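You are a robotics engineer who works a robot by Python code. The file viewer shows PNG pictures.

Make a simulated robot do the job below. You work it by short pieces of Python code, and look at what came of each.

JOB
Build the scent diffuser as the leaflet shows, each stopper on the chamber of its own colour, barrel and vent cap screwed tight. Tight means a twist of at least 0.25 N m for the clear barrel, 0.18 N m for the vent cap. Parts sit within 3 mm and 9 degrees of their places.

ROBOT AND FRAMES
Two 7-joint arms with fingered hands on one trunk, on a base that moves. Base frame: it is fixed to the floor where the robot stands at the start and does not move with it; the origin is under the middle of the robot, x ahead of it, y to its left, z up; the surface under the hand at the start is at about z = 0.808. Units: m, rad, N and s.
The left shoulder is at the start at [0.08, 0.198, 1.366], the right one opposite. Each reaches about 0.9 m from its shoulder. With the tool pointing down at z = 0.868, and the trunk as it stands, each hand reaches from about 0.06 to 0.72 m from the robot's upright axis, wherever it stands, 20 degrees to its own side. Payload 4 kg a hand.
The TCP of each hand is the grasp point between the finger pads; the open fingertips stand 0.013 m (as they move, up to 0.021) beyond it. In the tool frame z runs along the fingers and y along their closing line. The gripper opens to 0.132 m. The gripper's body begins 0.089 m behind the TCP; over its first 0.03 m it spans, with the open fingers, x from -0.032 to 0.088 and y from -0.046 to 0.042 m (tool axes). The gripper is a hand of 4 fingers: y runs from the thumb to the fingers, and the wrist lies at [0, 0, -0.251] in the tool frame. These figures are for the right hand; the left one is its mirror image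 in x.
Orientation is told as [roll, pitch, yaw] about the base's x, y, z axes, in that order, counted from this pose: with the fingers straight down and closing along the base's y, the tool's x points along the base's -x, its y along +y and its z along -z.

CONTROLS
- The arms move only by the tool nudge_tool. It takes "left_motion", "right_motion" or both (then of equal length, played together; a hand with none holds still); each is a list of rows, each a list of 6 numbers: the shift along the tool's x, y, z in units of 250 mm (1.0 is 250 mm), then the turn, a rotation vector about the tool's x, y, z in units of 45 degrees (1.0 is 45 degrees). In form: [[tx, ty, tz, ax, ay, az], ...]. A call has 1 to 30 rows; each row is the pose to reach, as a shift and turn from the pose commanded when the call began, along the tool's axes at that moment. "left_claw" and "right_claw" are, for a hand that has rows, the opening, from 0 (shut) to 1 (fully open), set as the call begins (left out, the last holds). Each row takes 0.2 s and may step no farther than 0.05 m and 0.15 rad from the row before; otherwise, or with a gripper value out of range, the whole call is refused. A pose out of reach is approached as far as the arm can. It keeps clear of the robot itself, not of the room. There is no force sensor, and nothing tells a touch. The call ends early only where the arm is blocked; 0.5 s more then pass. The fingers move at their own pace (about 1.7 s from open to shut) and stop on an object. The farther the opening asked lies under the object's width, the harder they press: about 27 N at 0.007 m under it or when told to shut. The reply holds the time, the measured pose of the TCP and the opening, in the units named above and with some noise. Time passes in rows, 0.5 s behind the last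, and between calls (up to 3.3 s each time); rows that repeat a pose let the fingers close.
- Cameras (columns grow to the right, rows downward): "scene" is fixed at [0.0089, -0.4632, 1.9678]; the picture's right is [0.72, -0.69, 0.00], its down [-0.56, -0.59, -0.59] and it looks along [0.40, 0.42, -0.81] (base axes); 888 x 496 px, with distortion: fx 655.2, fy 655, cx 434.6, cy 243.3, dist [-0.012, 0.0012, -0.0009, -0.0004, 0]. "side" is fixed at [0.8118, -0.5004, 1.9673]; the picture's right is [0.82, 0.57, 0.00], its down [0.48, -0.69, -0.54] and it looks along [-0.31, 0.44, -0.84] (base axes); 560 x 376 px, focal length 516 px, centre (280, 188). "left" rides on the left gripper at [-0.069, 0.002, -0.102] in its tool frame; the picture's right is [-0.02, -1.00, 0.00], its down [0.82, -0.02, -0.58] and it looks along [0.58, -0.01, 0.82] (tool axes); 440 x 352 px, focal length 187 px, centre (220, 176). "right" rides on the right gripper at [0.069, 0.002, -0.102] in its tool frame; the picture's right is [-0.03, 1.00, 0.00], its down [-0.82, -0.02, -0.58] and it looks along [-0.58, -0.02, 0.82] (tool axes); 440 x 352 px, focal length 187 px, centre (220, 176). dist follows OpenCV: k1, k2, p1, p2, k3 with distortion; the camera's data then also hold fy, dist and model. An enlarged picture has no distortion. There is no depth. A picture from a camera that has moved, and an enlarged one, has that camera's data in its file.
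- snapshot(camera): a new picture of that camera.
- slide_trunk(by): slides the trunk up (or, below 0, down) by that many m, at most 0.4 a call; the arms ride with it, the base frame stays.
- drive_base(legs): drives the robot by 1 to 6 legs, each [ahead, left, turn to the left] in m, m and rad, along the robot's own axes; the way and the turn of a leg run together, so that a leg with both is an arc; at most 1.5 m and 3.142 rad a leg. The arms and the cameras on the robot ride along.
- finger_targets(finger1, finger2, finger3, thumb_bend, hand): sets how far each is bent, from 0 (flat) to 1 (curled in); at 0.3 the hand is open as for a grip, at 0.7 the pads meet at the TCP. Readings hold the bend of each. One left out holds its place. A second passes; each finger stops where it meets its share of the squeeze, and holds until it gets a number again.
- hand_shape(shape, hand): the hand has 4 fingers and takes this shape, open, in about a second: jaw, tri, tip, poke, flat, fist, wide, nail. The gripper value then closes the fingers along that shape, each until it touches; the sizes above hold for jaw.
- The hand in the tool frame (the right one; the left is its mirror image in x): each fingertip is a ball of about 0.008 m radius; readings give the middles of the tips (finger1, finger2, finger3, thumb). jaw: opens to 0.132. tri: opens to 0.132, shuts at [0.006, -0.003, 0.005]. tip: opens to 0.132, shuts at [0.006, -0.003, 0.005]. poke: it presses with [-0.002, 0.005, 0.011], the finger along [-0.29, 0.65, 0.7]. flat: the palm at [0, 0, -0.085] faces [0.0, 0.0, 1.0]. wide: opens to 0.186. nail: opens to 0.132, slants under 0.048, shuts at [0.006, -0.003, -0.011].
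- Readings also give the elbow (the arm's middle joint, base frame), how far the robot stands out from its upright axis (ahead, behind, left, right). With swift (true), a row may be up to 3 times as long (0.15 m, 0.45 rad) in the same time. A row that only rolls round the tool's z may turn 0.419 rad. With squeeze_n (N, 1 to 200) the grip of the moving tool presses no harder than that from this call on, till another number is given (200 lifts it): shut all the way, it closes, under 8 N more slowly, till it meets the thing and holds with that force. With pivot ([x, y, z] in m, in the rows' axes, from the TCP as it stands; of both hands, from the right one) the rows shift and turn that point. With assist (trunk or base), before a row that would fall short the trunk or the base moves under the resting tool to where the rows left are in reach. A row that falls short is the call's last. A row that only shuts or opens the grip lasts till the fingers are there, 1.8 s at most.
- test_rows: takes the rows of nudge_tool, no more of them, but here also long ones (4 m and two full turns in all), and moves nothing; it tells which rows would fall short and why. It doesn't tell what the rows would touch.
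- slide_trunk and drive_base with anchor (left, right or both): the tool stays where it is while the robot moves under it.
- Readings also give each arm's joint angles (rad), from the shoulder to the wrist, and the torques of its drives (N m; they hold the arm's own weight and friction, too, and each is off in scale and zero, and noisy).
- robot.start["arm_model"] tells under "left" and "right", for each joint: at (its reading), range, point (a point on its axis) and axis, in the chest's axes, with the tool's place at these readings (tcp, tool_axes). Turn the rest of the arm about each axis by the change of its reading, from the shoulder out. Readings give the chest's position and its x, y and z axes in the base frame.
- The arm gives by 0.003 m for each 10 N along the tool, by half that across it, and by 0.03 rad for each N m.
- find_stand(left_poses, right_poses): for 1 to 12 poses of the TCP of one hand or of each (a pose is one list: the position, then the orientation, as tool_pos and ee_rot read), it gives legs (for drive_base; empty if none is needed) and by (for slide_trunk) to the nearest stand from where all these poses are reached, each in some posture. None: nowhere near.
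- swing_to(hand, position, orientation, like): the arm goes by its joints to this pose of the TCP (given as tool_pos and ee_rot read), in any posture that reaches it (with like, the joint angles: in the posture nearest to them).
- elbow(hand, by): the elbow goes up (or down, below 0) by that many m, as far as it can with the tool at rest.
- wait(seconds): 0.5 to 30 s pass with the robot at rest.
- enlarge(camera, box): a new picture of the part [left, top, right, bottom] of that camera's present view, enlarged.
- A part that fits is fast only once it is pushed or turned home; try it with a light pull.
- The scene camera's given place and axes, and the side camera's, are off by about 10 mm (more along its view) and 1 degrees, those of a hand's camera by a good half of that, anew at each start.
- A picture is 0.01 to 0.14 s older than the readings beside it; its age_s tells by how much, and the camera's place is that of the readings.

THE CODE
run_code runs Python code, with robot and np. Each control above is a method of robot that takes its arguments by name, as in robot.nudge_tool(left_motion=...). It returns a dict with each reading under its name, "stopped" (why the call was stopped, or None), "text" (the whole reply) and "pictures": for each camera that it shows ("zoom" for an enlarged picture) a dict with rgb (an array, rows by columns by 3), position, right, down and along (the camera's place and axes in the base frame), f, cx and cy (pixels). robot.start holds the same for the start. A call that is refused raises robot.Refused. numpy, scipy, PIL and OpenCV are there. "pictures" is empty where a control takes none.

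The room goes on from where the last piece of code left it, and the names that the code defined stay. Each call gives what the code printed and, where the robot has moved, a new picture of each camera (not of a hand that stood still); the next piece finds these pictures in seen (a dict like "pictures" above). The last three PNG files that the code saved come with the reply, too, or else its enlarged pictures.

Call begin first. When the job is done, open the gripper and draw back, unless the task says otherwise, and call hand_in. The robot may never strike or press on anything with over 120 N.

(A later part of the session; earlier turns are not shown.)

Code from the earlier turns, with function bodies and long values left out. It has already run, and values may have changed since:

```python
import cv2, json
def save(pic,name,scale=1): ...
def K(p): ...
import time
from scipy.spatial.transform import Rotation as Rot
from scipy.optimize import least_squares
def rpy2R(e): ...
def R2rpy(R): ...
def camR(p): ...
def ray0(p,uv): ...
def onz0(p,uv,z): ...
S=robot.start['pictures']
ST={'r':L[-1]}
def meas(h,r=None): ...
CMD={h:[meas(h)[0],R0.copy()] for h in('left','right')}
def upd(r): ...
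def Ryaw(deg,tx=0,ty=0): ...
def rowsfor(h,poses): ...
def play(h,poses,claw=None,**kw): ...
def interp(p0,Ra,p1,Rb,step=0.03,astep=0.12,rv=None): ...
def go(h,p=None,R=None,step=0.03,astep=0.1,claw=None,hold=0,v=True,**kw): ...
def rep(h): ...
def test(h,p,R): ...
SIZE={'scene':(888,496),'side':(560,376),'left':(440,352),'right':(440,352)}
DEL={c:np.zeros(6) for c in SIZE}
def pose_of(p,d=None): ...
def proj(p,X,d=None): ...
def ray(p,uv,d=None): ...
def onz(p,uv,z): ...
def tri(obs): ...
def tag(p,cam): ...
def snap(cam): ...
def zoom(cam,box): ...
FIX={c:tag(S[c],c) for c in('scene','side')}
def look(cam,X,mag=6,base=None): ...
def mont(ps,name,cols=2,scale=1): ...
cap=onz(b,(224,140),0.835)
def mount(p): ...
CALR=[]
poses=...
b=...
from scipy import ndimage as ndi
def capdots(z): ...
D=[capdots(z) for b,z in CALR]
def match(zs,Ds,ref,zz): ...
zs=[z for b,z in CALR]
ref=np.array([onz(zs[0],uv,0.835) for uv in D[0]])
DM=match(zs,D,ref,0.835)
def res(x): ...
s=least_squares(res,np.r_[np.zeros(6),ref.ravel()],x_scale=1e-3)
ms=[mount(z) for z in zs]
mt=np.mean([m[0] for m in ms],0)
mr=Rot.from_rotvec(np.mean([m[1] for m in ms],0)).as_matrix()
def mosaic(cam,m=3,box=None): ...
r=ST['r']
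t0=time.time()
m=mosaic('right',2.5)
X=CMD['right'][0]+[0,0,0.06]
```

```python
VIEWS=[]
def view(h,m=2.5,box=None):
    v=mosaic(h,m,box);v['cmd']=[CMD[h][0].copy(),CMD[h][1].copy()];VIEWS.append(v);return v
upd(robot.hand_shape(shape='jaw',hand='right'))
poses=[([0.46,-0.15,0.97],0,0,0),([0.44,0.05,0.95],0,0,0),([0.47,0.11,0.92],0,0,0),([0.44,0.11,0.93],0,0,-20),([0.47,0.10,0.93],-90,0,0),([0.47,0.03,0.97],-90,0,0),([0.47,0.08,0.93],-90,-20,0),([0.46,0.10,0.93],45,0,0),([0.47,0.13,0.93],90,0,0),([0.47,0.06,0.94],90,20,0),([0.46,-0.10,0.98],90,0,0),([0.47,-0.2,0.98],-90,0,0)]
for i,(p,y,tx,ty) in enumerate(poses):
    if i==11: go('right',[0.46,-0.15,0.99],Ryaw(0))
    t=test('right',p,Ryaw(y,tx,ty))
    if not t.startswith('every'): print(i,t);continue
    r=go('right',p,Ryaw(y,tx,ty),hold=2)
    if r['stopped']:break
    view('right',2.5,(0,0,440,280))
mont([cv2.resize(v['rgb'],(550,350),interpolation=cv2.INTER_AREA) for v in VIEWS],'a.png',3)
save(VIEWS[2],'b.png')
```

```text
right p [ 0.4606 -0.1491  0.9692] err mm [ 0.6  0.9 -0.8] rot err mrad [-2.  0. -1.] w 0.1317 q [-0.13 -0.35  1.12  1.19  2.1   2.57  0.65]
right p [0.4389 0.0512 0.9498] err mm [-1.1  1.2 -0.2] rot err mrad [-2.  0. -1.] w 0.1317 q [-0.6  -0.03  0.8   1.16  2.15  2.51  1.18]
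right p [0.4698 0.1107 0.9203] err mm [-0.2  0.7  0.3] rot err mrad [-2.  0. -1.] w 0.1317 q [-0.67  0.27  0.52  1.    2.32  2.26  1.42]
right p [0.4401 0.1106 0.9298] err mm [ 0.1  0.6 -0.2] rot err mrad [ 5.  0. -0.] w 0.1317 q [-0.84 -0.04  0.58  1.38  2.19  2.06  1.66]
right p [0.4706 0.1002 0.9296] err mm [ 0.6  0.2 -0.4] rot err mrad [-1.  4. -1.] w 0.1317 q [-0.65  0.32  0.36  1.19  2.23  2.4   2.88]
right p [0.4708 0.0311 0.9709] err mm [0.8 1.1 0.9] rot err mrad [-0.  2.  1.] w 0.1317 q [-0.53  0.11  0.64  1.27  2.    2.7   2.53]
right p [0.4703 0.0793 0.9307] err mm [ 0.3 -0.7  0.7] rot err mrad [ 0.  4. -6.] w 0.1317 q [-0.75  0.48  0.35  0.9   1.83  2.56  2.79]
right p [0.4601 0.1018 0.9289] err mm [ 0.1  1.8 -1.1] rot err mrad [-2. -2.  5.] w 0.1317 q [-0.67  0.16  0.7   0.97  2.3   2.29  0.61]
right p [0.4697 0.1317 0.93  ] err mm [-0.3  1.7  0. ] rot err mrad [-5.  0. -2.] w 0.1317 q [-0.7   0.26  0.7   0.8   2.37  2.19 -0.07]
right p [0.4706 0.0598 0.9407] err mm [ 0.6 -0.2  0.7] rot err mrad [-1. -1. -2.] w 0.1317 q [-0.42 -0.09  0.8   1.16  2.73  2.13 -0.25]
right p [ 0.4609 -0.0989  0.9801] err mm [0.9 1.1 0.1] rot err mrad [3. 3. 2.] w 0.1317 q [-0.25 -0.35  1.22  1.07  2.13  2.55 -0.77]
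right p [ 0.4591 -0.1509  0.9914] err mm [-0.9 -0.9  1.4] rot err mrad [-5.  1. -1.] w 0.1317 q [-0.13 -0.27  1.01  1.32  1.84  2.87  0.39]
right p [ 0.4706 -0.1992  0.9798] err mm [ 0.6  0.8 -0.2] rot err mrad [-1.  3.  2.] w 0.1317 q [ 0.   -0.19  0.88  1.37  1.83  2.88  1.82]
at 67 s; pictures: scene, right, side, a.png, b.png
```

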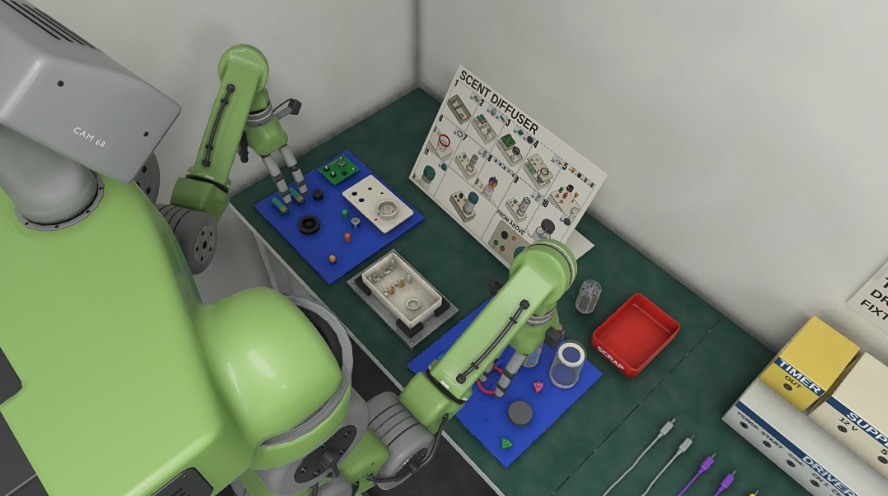

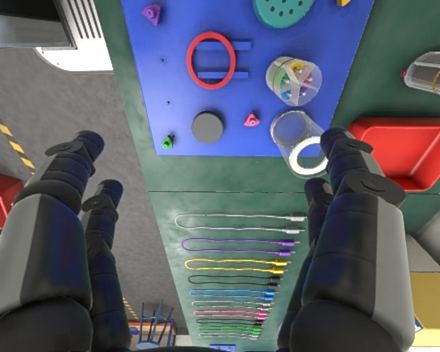

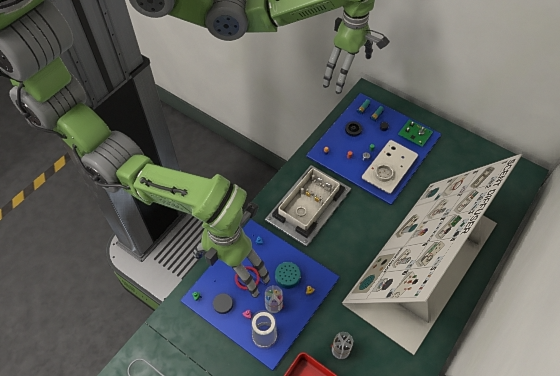

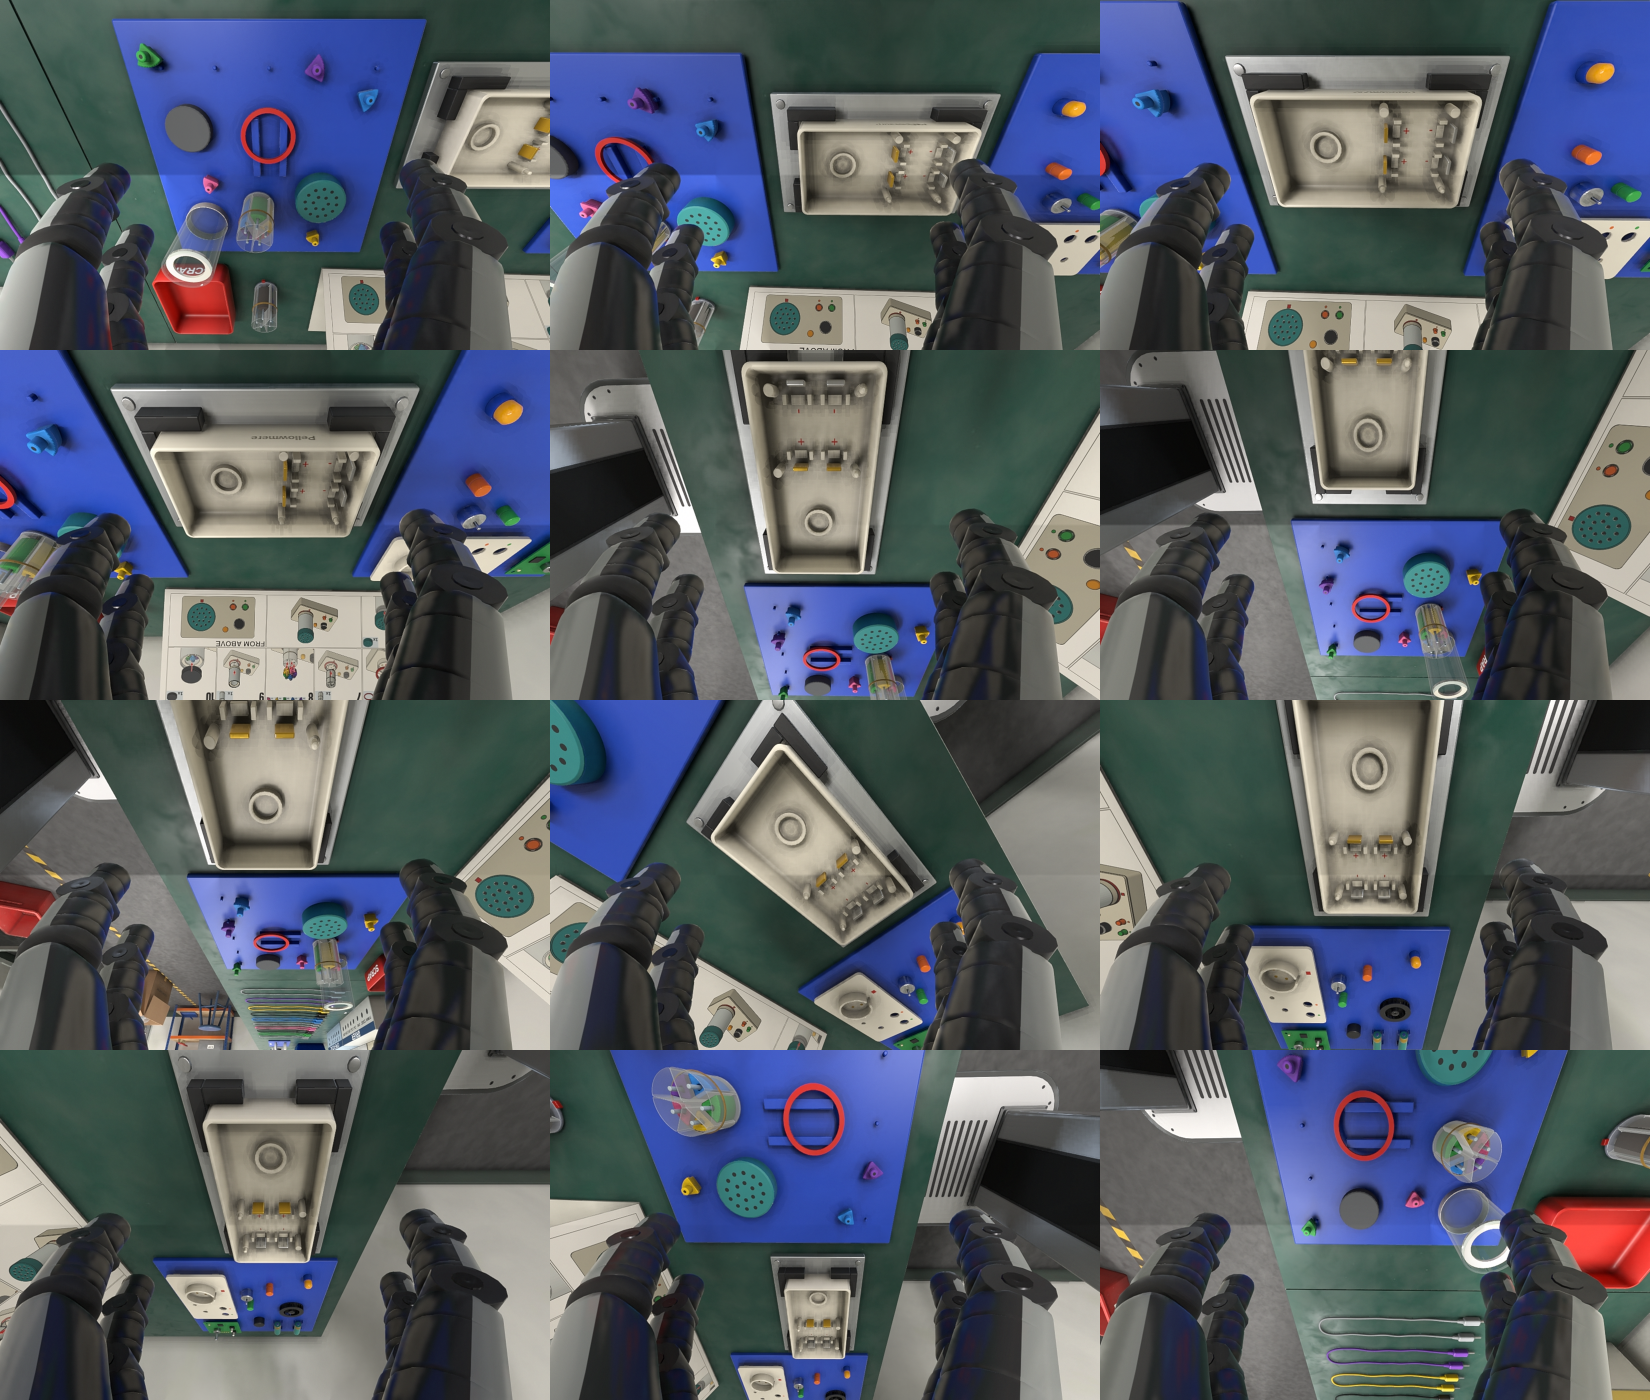

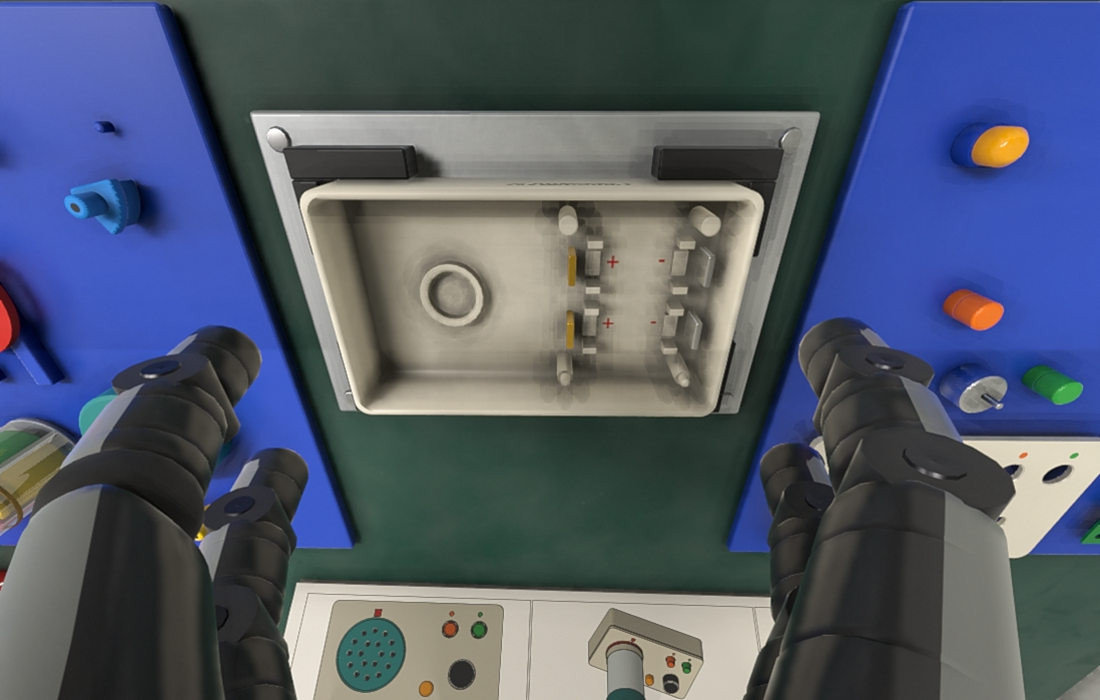

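```python
go('right',[0.36,-0.30,1.04],Ryaw(0))
errs=[]
poses=[([0.48,0.35,0.96],0,0,0),([0.52,0.33,0.93],-45,0,0),([0.43,0.38,0.93],-90,0,0),([0.54,0.38,0.94],-90,0,0),([0.47,0.32,0.94],-135,0,0),([0.44,0.34,0.93],-180,0,0),([0.52,0.34,0.93],-180,0,0),([0.46,0.34,0.95],-180,0,-18),([0.47,0.30,0.95],-225,0,0),([0.47,0.24,0.96],-270,0,0),([0.47,0.11,0.93],-270,0,0),([0.47,0.11,0.93],-180,0,0),([0.44,0.13,0.94],-180,0,-20),([0.47,0.13,0.93],-90,0,0),([0.47,0.15,0.95],-90,20,0),([0.46,0.12,0.94],0,0,0)]
n0=len(VIEWS)
for i,(p,y,tx,ty) in enumerate(poses):
    t=test('left',p,Ryaw(y,tx,ty))
    if not t.startswith('every'): print(i,t[:200]);continue
    r=go('left',p,Ryaw(y,tx,ty),hold=2)
    if r['stopped']:break
    errs.append(meas('left')[0]-CMD['left'][0])
    view('left',2.5,(0,0,440,280))
print(np.mean(errs,0),np.std(errs,0))
mont([cv2.resize(v['rgb'],(440,280),interpolation=cv2.INTER_AREA) for v in VIEWS[n0:]],'a.png',4)
save(VIEWS[n0+6],'b.png')
```

```text
right p [ 0.4016 -0.2646  1.0187] err mm [ 41.6  35.4 -21.3] rot err mrad [   2.   -2. -578.] w 0.1317 q [ 0.2  -0.68  1.45  1.26  1.94  2.76  0.74]
left p [0.4789 0.3475 0.9599] err mm [-1.1 -2.5 -0.1] rot err mrad [2. 1. 1.] w 0.132 q [ 0.36 -0.23  1.21  0.87  0.87 -2.34  2.08]
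left p [0.5198 0.3288 0.9309] err mm [-0.2 -1.2  0.9] rot err mrad [-1.  1.  1.] w 0.132 q [ 0.29 -0.03  0.96  0.88  0.82 -2.27  1.32]
left p [0.4299 0.3798 0.9306] err mm [-0.1 -0.2  0.6] rot err mrad [5. 0. 1.] w 0.132 q [ 0.48 -0.28  0.98  1.19  0.92 -2.42  0.44]
left p [0.5382 0.379  0.94  ] err mm [-1.8 -1.   0. ] rot err mrad [3. 2. 1.] w 0.132 q [ 0.38  0.17  0.8   0.86  0.84 -2.3   0.46]
left p [0.4687 0.3189 0.9416] err mm [-1.3 -1.1  1.6] rot err mrad [ 2. -4. -2.] w 0.132 q [ 0.3  -0.2   0.95  1.19  0.98 -2.49 -0.11]
left p [0.4376 0.3394 0.9304] err mm [-2.4 -0.6  0.4] rot err mrad [-0.  1.  1.] w 0.132 q [ 0.38 -0.22  0.82  1.37  1.06 -2.6  -0.89]
left p [0.5179 0.3392 0.931 ] err mm [-2.1 -0.8  1. ] rot err mrad [-0.  2.  3.] w 0.132 q [ 0.31  0.1   0.68  1.13  0.96 -2.46 -0.92]
left p [0.4595 0.3388 0.9513] err mm [-0.5 -1.2  1.3] rot err mrad [ 8.  1. -2.] w 0.132 q [ 0.44 -0.32  0.71  1.67  0.92 -2.22 -1.18]
left p [0.4688 0.2989 0.9519] err mm [-1.2 -1.1  1.9] rot err mrad [6. 2. 3.] w 0.132 q [ 0.25 -0.16  0.83  1.32  1.1  -2.66 -1.5 ]
left p [0.4685 0.2396 0.9605] err mm [-1.5 -0.4  0.5] rot err mrad [ 7. -2. -4.] w 0.132 q [ 0.1  -0.18  0.81  1.4   1.19 -2.76 -2.05]
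left p [0.4669 0.1082 0.931 ] err mm [-3.1 -1.8  1. ] rot err mrad [ 7. -2. -2.] w 0.132 q [-0.23 -0.14  0.73  1.37  1.02 -2.56 -1.88]
left p [0.4679 0.1084 0.9308] err mm [-2.1 -1.6  0.8] rot err mrad [ 0.  2. -1.] w 0.132 q [-0.22 -0.28  1.03  1.12  0.9  -2.38 -0.45]
left p [0.4395 0.1284 0.9408] err mm [-0.5 -1.6  0.8] rot err mrad [2. 5. 1.] w 0.132 q [-0.25 -0.62  0.9   1.66  0.56 -1.97 -0.69]
left p [0.4684 0.1289 0.9309] err mm [-1.6 -1.1  0.9] rot err mrad [4. 3. 1.] w 0.132 q [-0.18 -0.38  1.24  0.94  0.81 -2.26  0.99]
left p [0.4687 0.1491 0.9506] err mm [-1.3 -0.9  0.6] rot err mrad [ 1. -5.  0.] w 0.132 q [-0.34 -0.32  1.25  0.85  0.56 -2.41  1.16]
left p [0.4588 0.1192 0.941 ] err mm [-1.2 -0.8  1. ] rot err mrad [-2.  0. -1.] w 0.132 q [-0.2  -0.52  1.54  0.72  0.75 -2.15  2.52]
[-0.0014 -0.0011  0.0008] [0.0008 0.0005 0.0005]
at 105 s; pictures: scene, right, left, side, a.png, b.png
```

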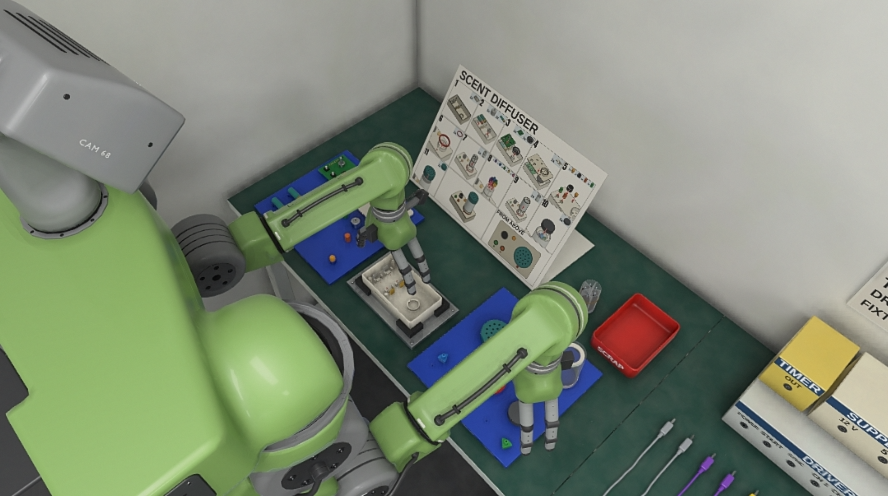

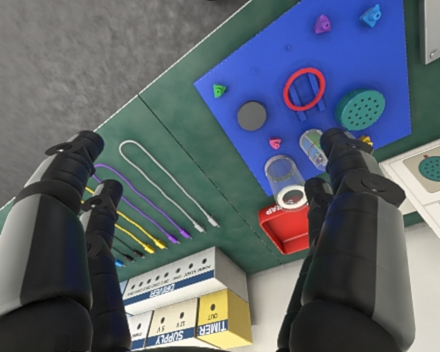

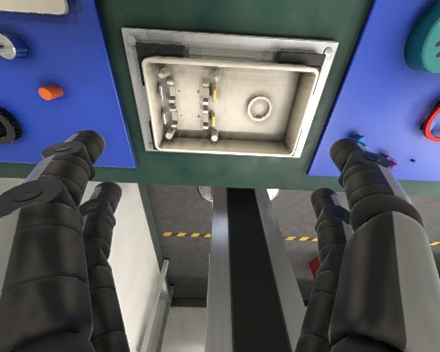

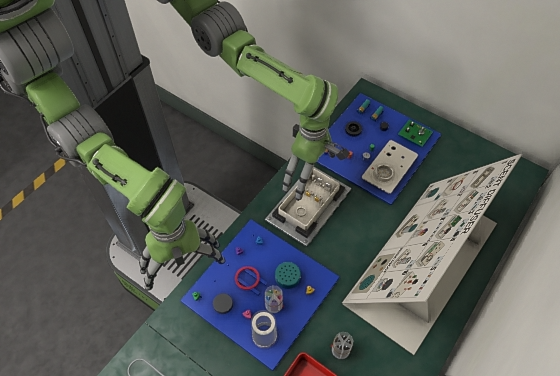

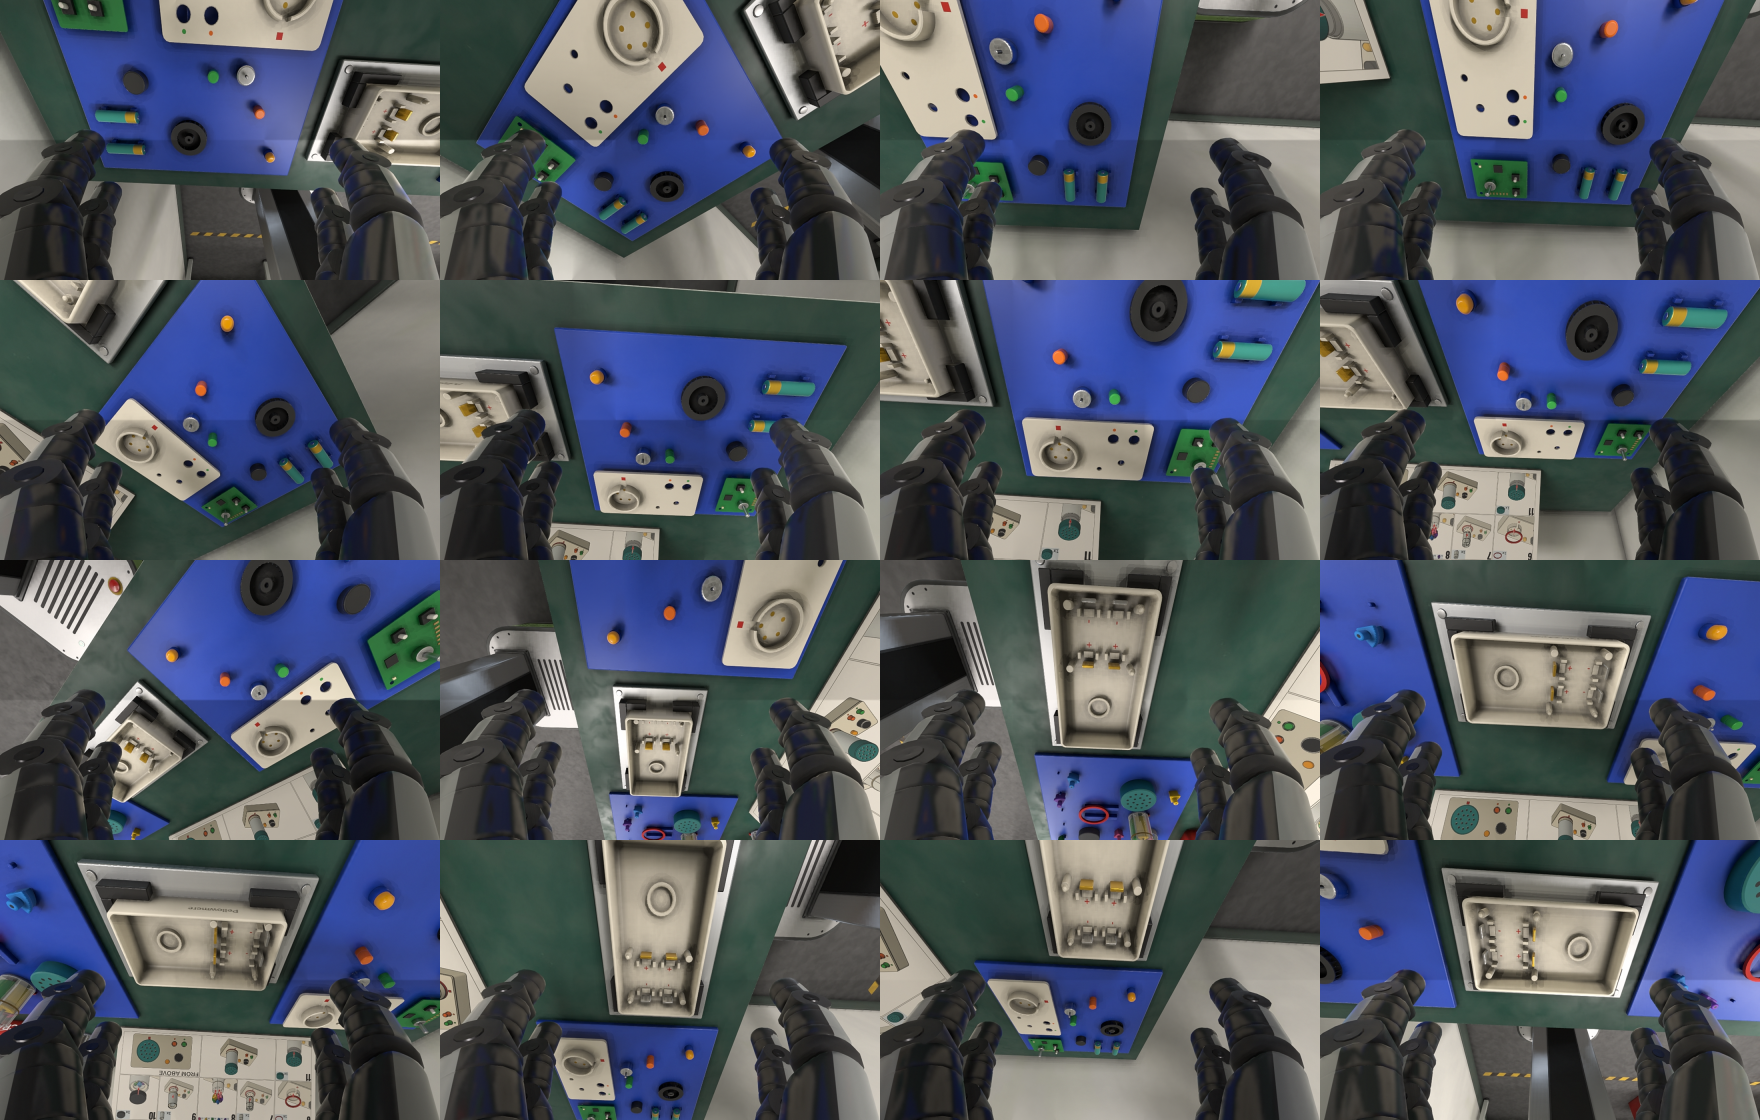

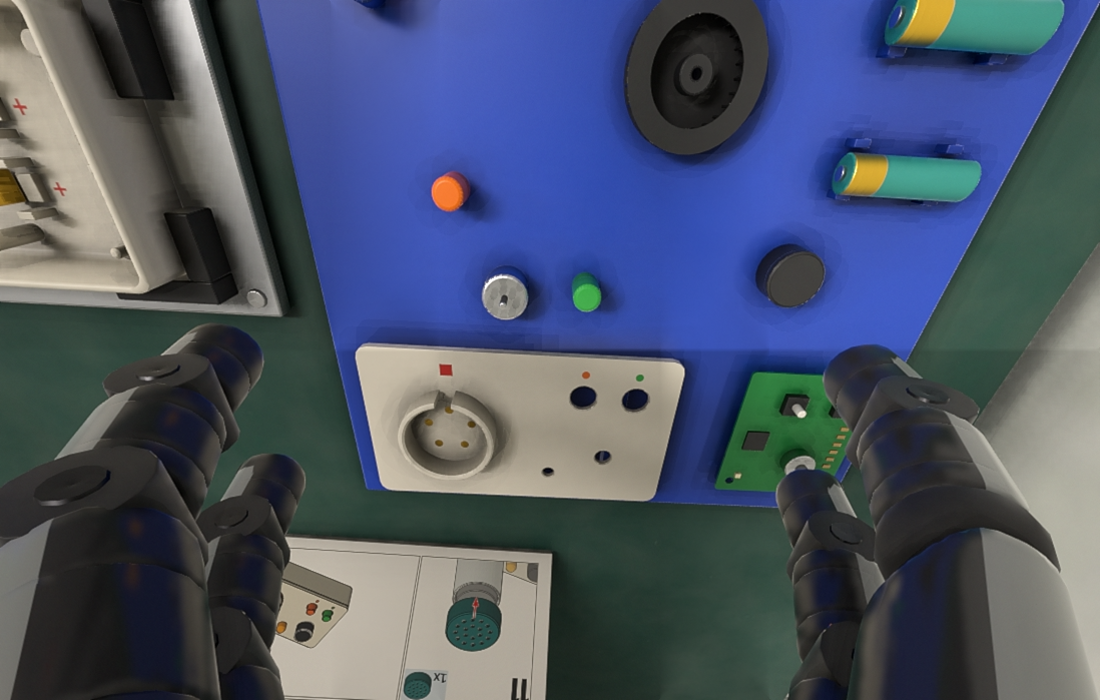

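```python
CMD['left'][0]=CMD['left'][0]+np.array([-0.0014,-0.0011,0.0008])
def ortho(p,c,half,res=0.0002,d=None):
    # top view: up = +x, left = +y
    hx,hy=(half,half) if np.isscalar(half) else half
    nx,ny=int(round(2*hx/res)),int(round(2*hy/res))
    xs=c[0]+hx-(np.arange(nx)+.5)*res;ys=c[1]+hy-(np.arange(ny)+.5)*res
    G=np.stack([*np.meshgrid(xs,ys,indexing='ij'),np.full((nx,ny),c[2])],-1)
    uv=(proj(p,G,d)-.5).astype(np.float32)
    return cv2.remap(p['rgb'],uv[...,0],uv[...,1],cv2.INTER_CUBIC)
def grid(im,c,half,res,step=0.01,lab=True):
    hx,hy=(half,half) if np.isscalar(half) else half
    im=im.copy();ov=im.copy()
    for x in np.arange(np.ceil((c[0]-hx)/step)*step,c[0]+hx,step):
        v=int(round((c[0]+hx-x)/res-.5));cv2.line(ov,(0,v),(im.shape[1],v),(255,255,0),1)
    for y in np.arange(np.ceil((c[1]-hy)/step)*step,c[1]+hy,step):
        u=int(round((c[1]+hy-y)/res-.5));cv2.line(ov,(u,0),(u,im.shape[0]),(255,255,0),1)
    im=cv2.addWeighted(im,.75,ov,.25,0)
    if lab:
      for x in np.arange(np.ceil((c[0]-hx)/step)*step,c[0]+hx,step):
        cv2.putText(im,'%d'%round(x*1e3),(1,int((c[0]+hx-x)/res)-2),0,.35,(255,255,255),1,cv2.LINE_AA)
      for y in np.arange(np.ceil((c[1]-hy)/step)*step,c[1]+hy,step):
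        cv2.putText(im,'%d'%round(y*1e3),(int((c[1]+hy-y)/res)+1,10),0,.35,(255,255,255),1,cv2.LINE_AA)
    return im
def redblobs(p,X,rad=0.012):
    im=ortho(p,X,rad,0.0002).astype(float);return im
v=VIEWS[2]
for uv in [(613,262),(608,323),(662,260),(654,322)]: print(onz(v,uv,0.812))
c=[0.47,0.10,0.812]
mont([grid(ortho(VIEWS[i],c,(0.07,0.11),0.0004),c,(0.07,0.11),0.0004) for i in (2,4,8,22,23,27)],'a.png',3)
```

```text
[0.4562 0.1415 0.812 ]
[0.4826 0.141  0.812 ]
[0.4556 0.1617 0.812 ]
[0.4823 0.1615 0.812 ]
at 105 s; pictures: a.png
```

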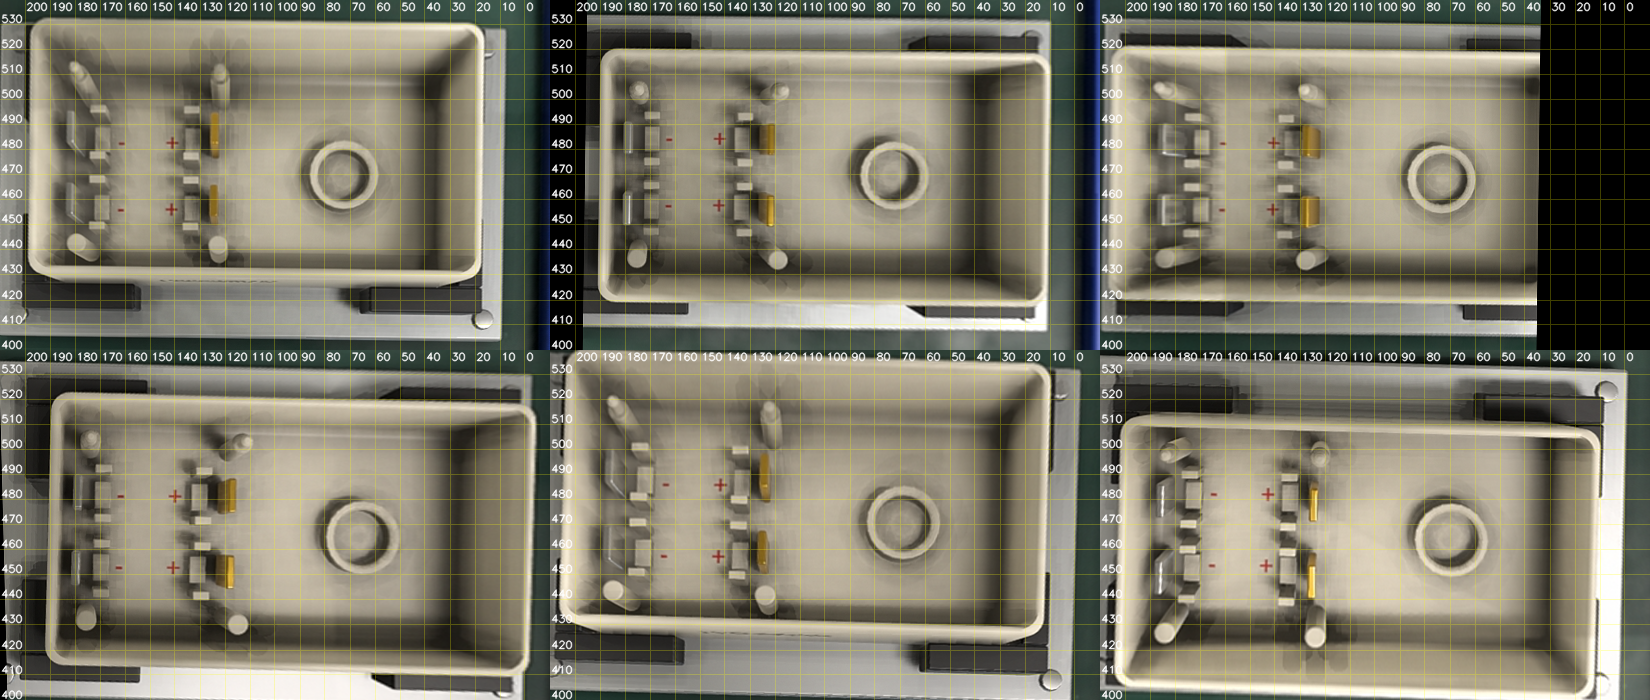

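```python
class Short(Exception): pass
def play(h,poses,claw=None,**kw):
    for i in range(0,len(poses),24):
        ch=poses[i:i+24]
        a={h+'_motion':rowsfor(h,ch)}
        if claw is not None: a[h+'_claw']=float(claw)
        r=upd(robot.nudge_tool(**a,**kw))
        head=r['text'].split('clock:')[0].strip()
        if head: print('NOTE:',head[:400])
        p,R=meas(h)
        far=np.linalg.norm(p-ch[-1][0])>0.015 or Rot.from_matrix(R@ch[-1][1].T).magnitude()>0.1
        if r.get('stopped') or far or 'short' in head:
            CMD[h]=list(meas(h));print(r['text'][-300:] if not head else '');raise Short(h)
        CMD[h]=[np.array(ch[-1][0],float),ch[-1][1].copy()]
    return r
CMD['right']=list(meas('right'))
for p,y in [([0.40,-0.33,1.02],0),([0.40,-0.33,1.02],45)]: print(test('right',p,Ryaw(y))[:300])
print(robot.test_rows(right_motion=[[0,0,0,0,0,0]])['text'])
go('right',[0.42,-0.28,1.02],Ryaw(0),hold=1)
go('left',[0.46,0.2,1.0],Ryaw(-90))
go('left',[0.40,0.40,1.03],Ryaw(-90),hold=1)
FV=[mosaic('scene',5,(250,140,620,480)),mosaic('side',5,(170,85,450,376))]
save(FV[0],'a.png',0.8);save(FV[1],'b.png',0.9)
```

```text
every row is in reach
right fingertips at the last pose, as now bent (base frame): [[0.381, -0.255, 1.014], [0.417, -0.255, 1.013], [0.417, -0.403, 1.013], [0.381, -0.403, 1.014]]
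every row is in reach
right fingertips at the last pose, as now bent (base frame): [[0.334, -0.289, 1.014], [0.359, -0.264, 1.013], [0.464, -0.368, 1.013], [0.439, -0.394, 1.014]]
every row is in reach
right fingertips at the last pose, as now bent (base frame): [[0.427, -0.191, 1.013], [0.457, -0.211, 1.012], [0.376, -0.334, 1.012], [0.345, -0.315, 1.013]]
right p [ 0.4195 -0.278   1.0195] err mm [-0.5  2.  -0.5] rot err mrad [ 4.  6. -1.] w 0.1317 q [ 0.24 -0.64  1.59  1.06  2.    2.69  0.2 ]
left p [0.4604 0.2004 0.9996] err mm [ 0.4  0.4 -0.4] rot err mrad [ 2.  4. -2.] w 0.132 q [ 0.   -0.49  1.52  0.94  1.05 -2.58  1.04]
left p [0.4009 0.4005 1.0304] err mm [0.9 0.5 0.4] rot err mrad [ 0.  4. -0.] w 0.132 q [ 0.56 -0.48  1.6   0.92  1.2  -2.76  0.64]
at 113 s; pictures: scene, right, left, side, a.png, b.png
```

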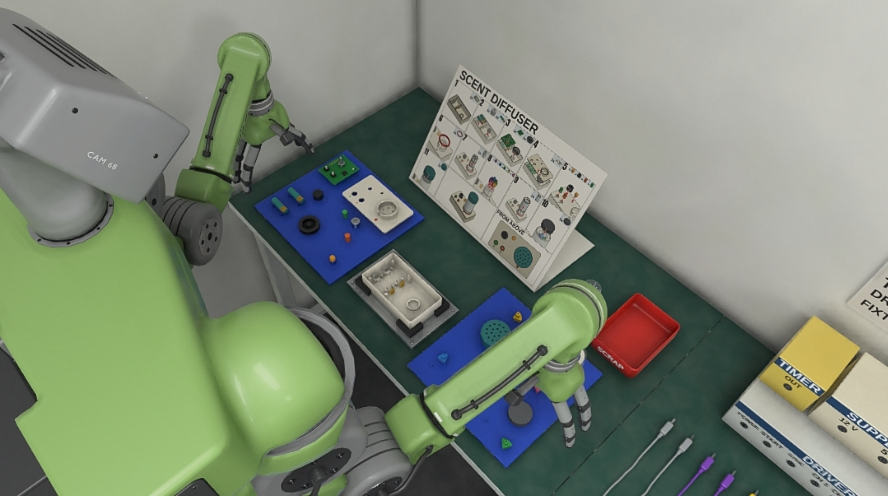

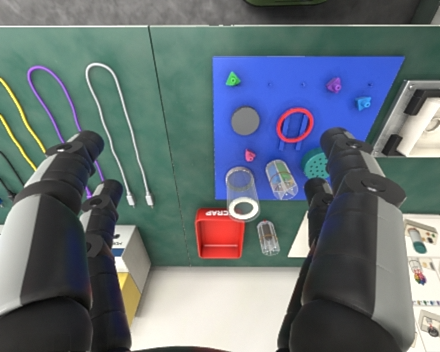

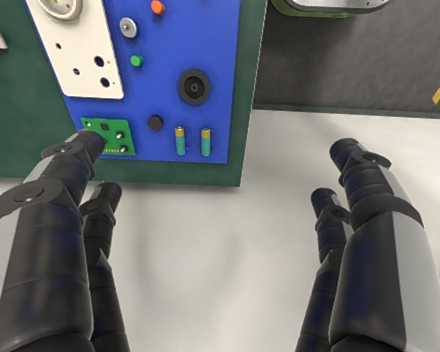

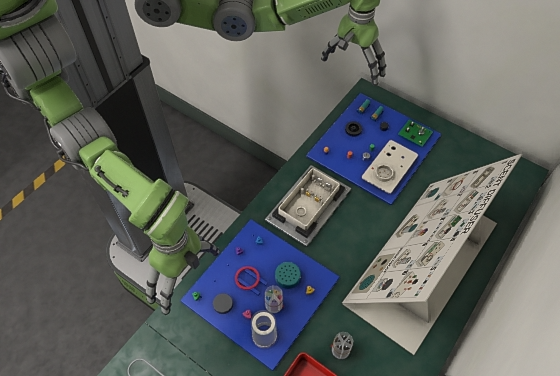

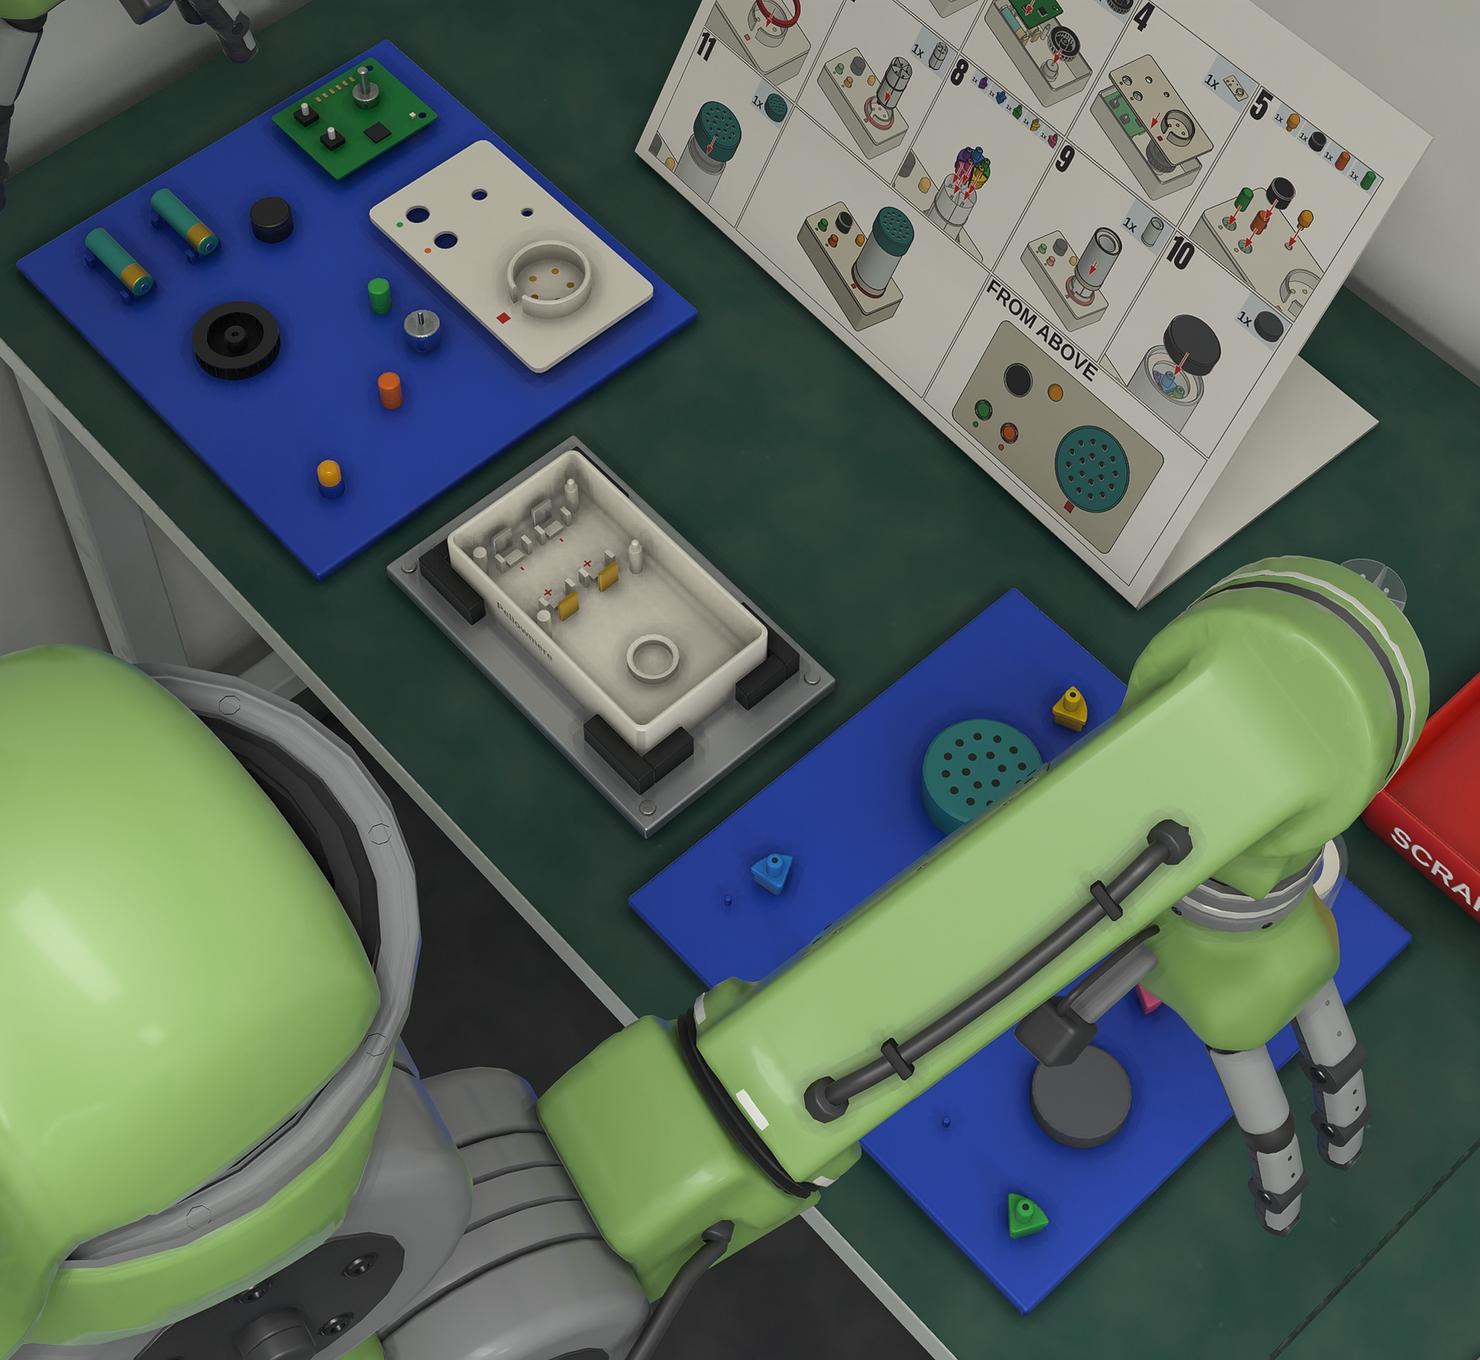

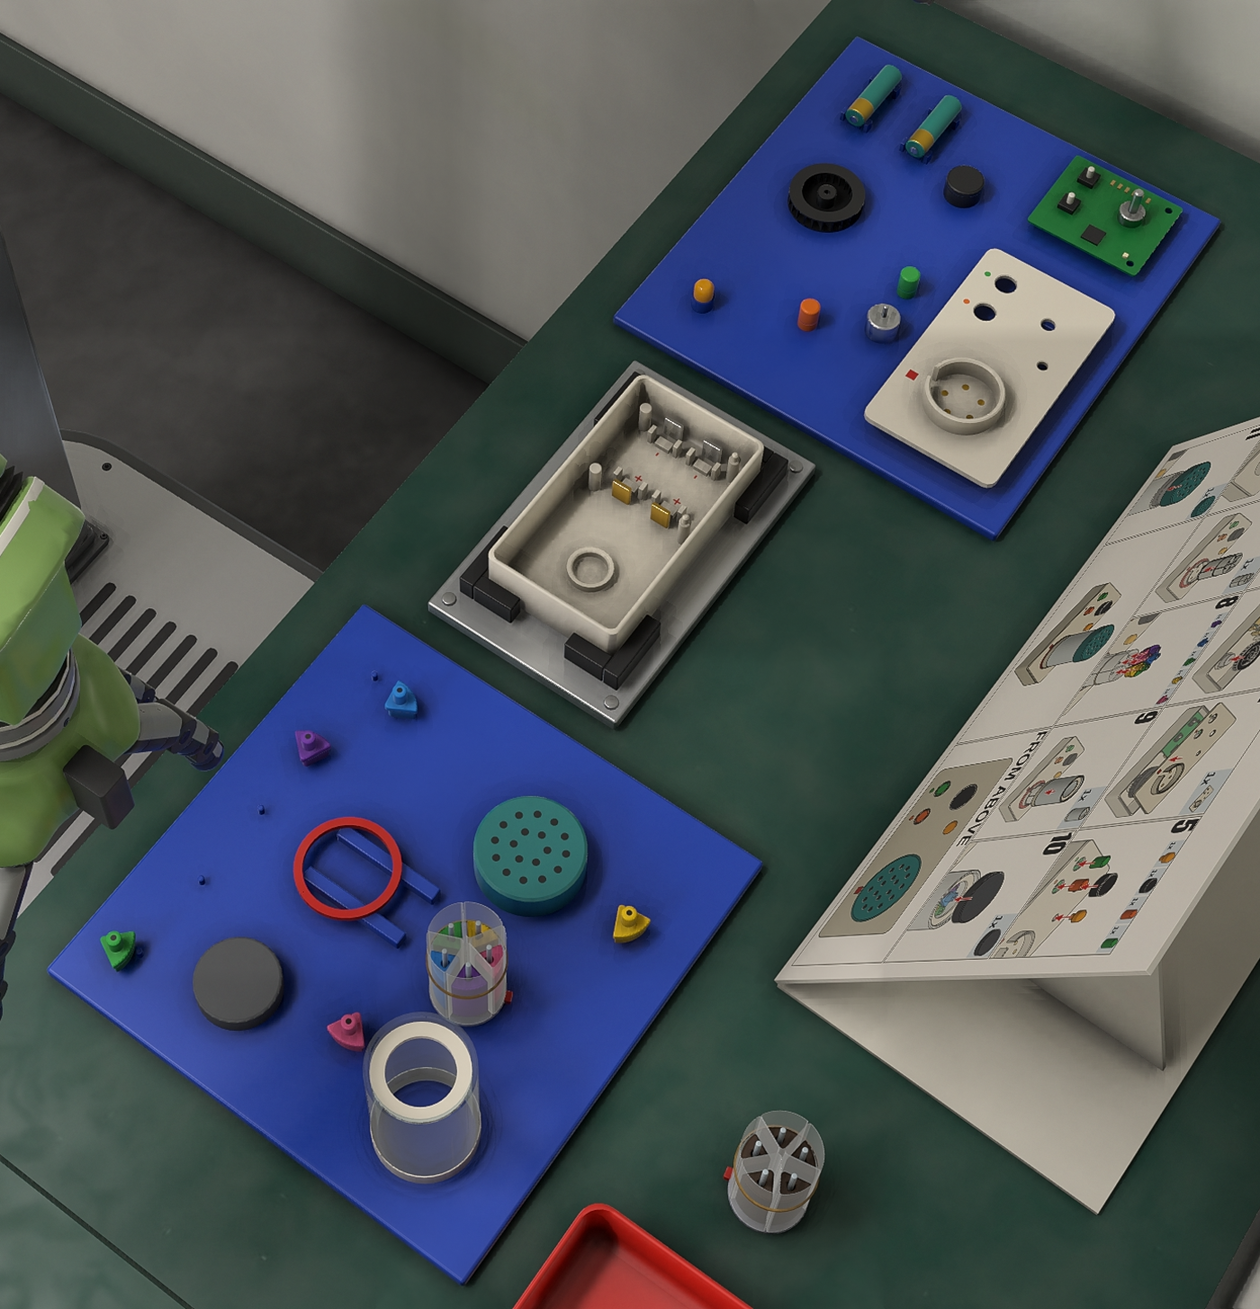

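```python
def fit_del(p,Xs,uvs,w=1.0):
    f=lambda d:np.r_[(proj(p,np.array(Xs),d)-np.array(uvs)).ravel(),w*d[:3]/0.02,w*d[3:]/0.012]
    s=least_squares(f,DEL[p['cam']].copy(),x_scale=1e-3);return s.x,np.abs(s.fun[:-6]).max()
v=VIEWS[2]
F={'p1':onz(v,(613,262),0.812),'p2':onz(v,(608,323),0.812),'m1':onz(v,(662,260),0.812),'m2':onz(v,(654,322),0.812),
   'sA':onz(v,(277,138),0.812),'sD':onz(v,(790,138),0.812),'blue':onz(v,(76,207),0.826),'cap':np.array([0.5398,-0.0919,0.8251])}
F['sB']=F['sA']+[0.114,0,0];F['sC']=F['sD']+[0.114,0,0]
print(F)
sd={'p1':(638,478),'p2':(677,502),'sA':(449,598),'sB':(611,702),'sC':(795,466),'cap':(530,846),'blue':(399,689)}
sc={'p1':(548,593),'p2':(587,564),'sA':(647,807),'sB':(812,678),'sD':(409,567),'blue':(775,860),'cap':(981,770)}
DEL['side'],e=fit_del(FV[1],[F[k] for k in sd],[np.array(u)/0.9 for u in sd.values()],3);print(DEL['side'],e)
DEL['scene'],e=fit_del(FV[0],[F[k] for k in sc],[np.array(u)/0.8 for u in sc.values()],3);print(DEL['scene'],e)
both={'sq':((503,318),(911,375)),'od':((427,250),(966,301)),'gd':((399,225),(987,274)),'yel':((1073,695),(629,913)),'grn':((1027,1208),(118,939)),'imp':((235,334),(827,192)),'chip':((377,133),(1093,235)),'h1':((418,214),(1005,284)),'h2':((446,240),(984,312)),'h3':((480,194),(1048,324)),'h4':((527,212),(1042,366)),
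 'Lm1':((17,263),(856,37)),'Lm2':((320,574),(615,319)),'Lm3':((698,312),(996,532)),'Lm4':((385,40),(1222,221)),'Rm1':((629,901),(363,605)),'Rm2':((1016,589),(762,864)),'Rm3':((1411,935),(465,1277)),'Rm4':((1025,1309),(48,969)),'ring':((653,656),(590,568)),'gb':((378,286),(909,274)),'ob':((389,380),(810,307)),'knob':((271,214),(964,181))}
for k,(a,b) in both.items():
    F[k],e=tri([(FV[0],np.array(a)/0.8),(FV[1],np.array(b)/0.9)]);print(k,F[k],e)
F['pur']=onz(FV[1],np.array((311,741))/0.9,F['blue'][2]);F['pink']=onz(FV[1],np.array((351,1021))/0.9,F['blue'][2])
v=VIEWS[18]
lf={'p1':(20,106),'p2':(60,189),'sC':(257,298),'sq':(446,370),'od':(586,375),'gd':(640,378),'imp':(696,73),'chip':(756,441),'h4':(547,471)}
DEL['left'],e=fit_del(v,[F[k] for k in lf],list(lf.values()),3);print(DEL['left'],e)
```

```text
{'p1': array([0.4562, 0.1415, 0.812 ]), 'p2': array([0.4826, 0.141 , 0.812 ]), 'm1': array([0.4556, 0.1617, 0.812 ]), 'm2': array([0.4823, 0.1615, 0.812 ]), 'sA': array([0.4116, 0.0165, 0.812 ]), 'sD': array([0.4136, 0.2022, 0.812 ]), 'blue': array([ 0.4314, -0.058 ,  0.826 ]), 'cap': array([ 0.5398, -0.0919,  0.8251]), 'sB': array([0.5256, 0.0165, 0.812 ]), 'sC': array([0.5276, 0.2022, 0.812 ])}
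[ 0.0062 -0.0042 -0.0059 -0.0008  0.0011 -0.0003] 6.67765172774898
[ 0.0168  0.0049 -0.0128 -0.0005 -0.0011 -0.0007] 12.775348430253871
sq [0.5528 0.2916 0.8243] [0.1252 0.1252]
od [0.5527 0.3588 0.8248] [0.156 0.156]
gd [0.553  0.3847 0.8244] [0.0912 0.0912]
yel [ 0.6047 -0.092   0.8289] [0.2575 0.2575]
grn [ 0.3967 -0.2553  0.8243] [0.508 0.508]
imp [0.4375 0.3872 0.8195] [0.1381 0.1381]
chip [0.5911 0.4539 0.8193] [0.037 0.037]
h1 [0.566  0.3835 0.8252] [0.082 0.082]
h2 [0.5657 0.3578 0.8245] [0.0667 0.0667]
h3 [0.602  0.3711 0.8256] [0.3217 0.3217]
h4 [0.6136 0.3426 0.8244] [0.0266 0.0266]
Lm1 [0.3807 0.522  0.8087] [0.2459 0.2459]
Lm2 [0.3783 0.2355 0.806 ] [0.4964 0.4964]
Lm3 [0.6452 0.2322 0.8087] [1.6027 1.6027]
Lm4 [0.6501 0.5226 0.806 ] [0.0521 0.0521]
Rm1 [ 0.3728 -0.0157  0.8037] [0.0113 0.0113]
Rm2 [ 0.643  -0.0195  0.8051] [0.577 0.577]
Rm3 [ 0.6388 -0.2857  0.8041] [1.1154 1.1154]
Rm4 [ 0.3698 -0.2832  0.8029] [0.6748 0.6748]
ring [0.4691 0.0732 0.8177] [0.2769 0.2769]
gb [0.5145 0.355  0.8271] [0.2411 0.2411]
ob [0.4777 0.299  0.8261] [0.3615 0.3615]
knob [0.5047 0.4426 0.8226] [0.0361 0.0361]
[-0.0115  0.0037 -0.0085  0.0005 -0.0072  0.0076] 4.938814574107482
at 113 s; pictures: none, as the robot has not moved
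```

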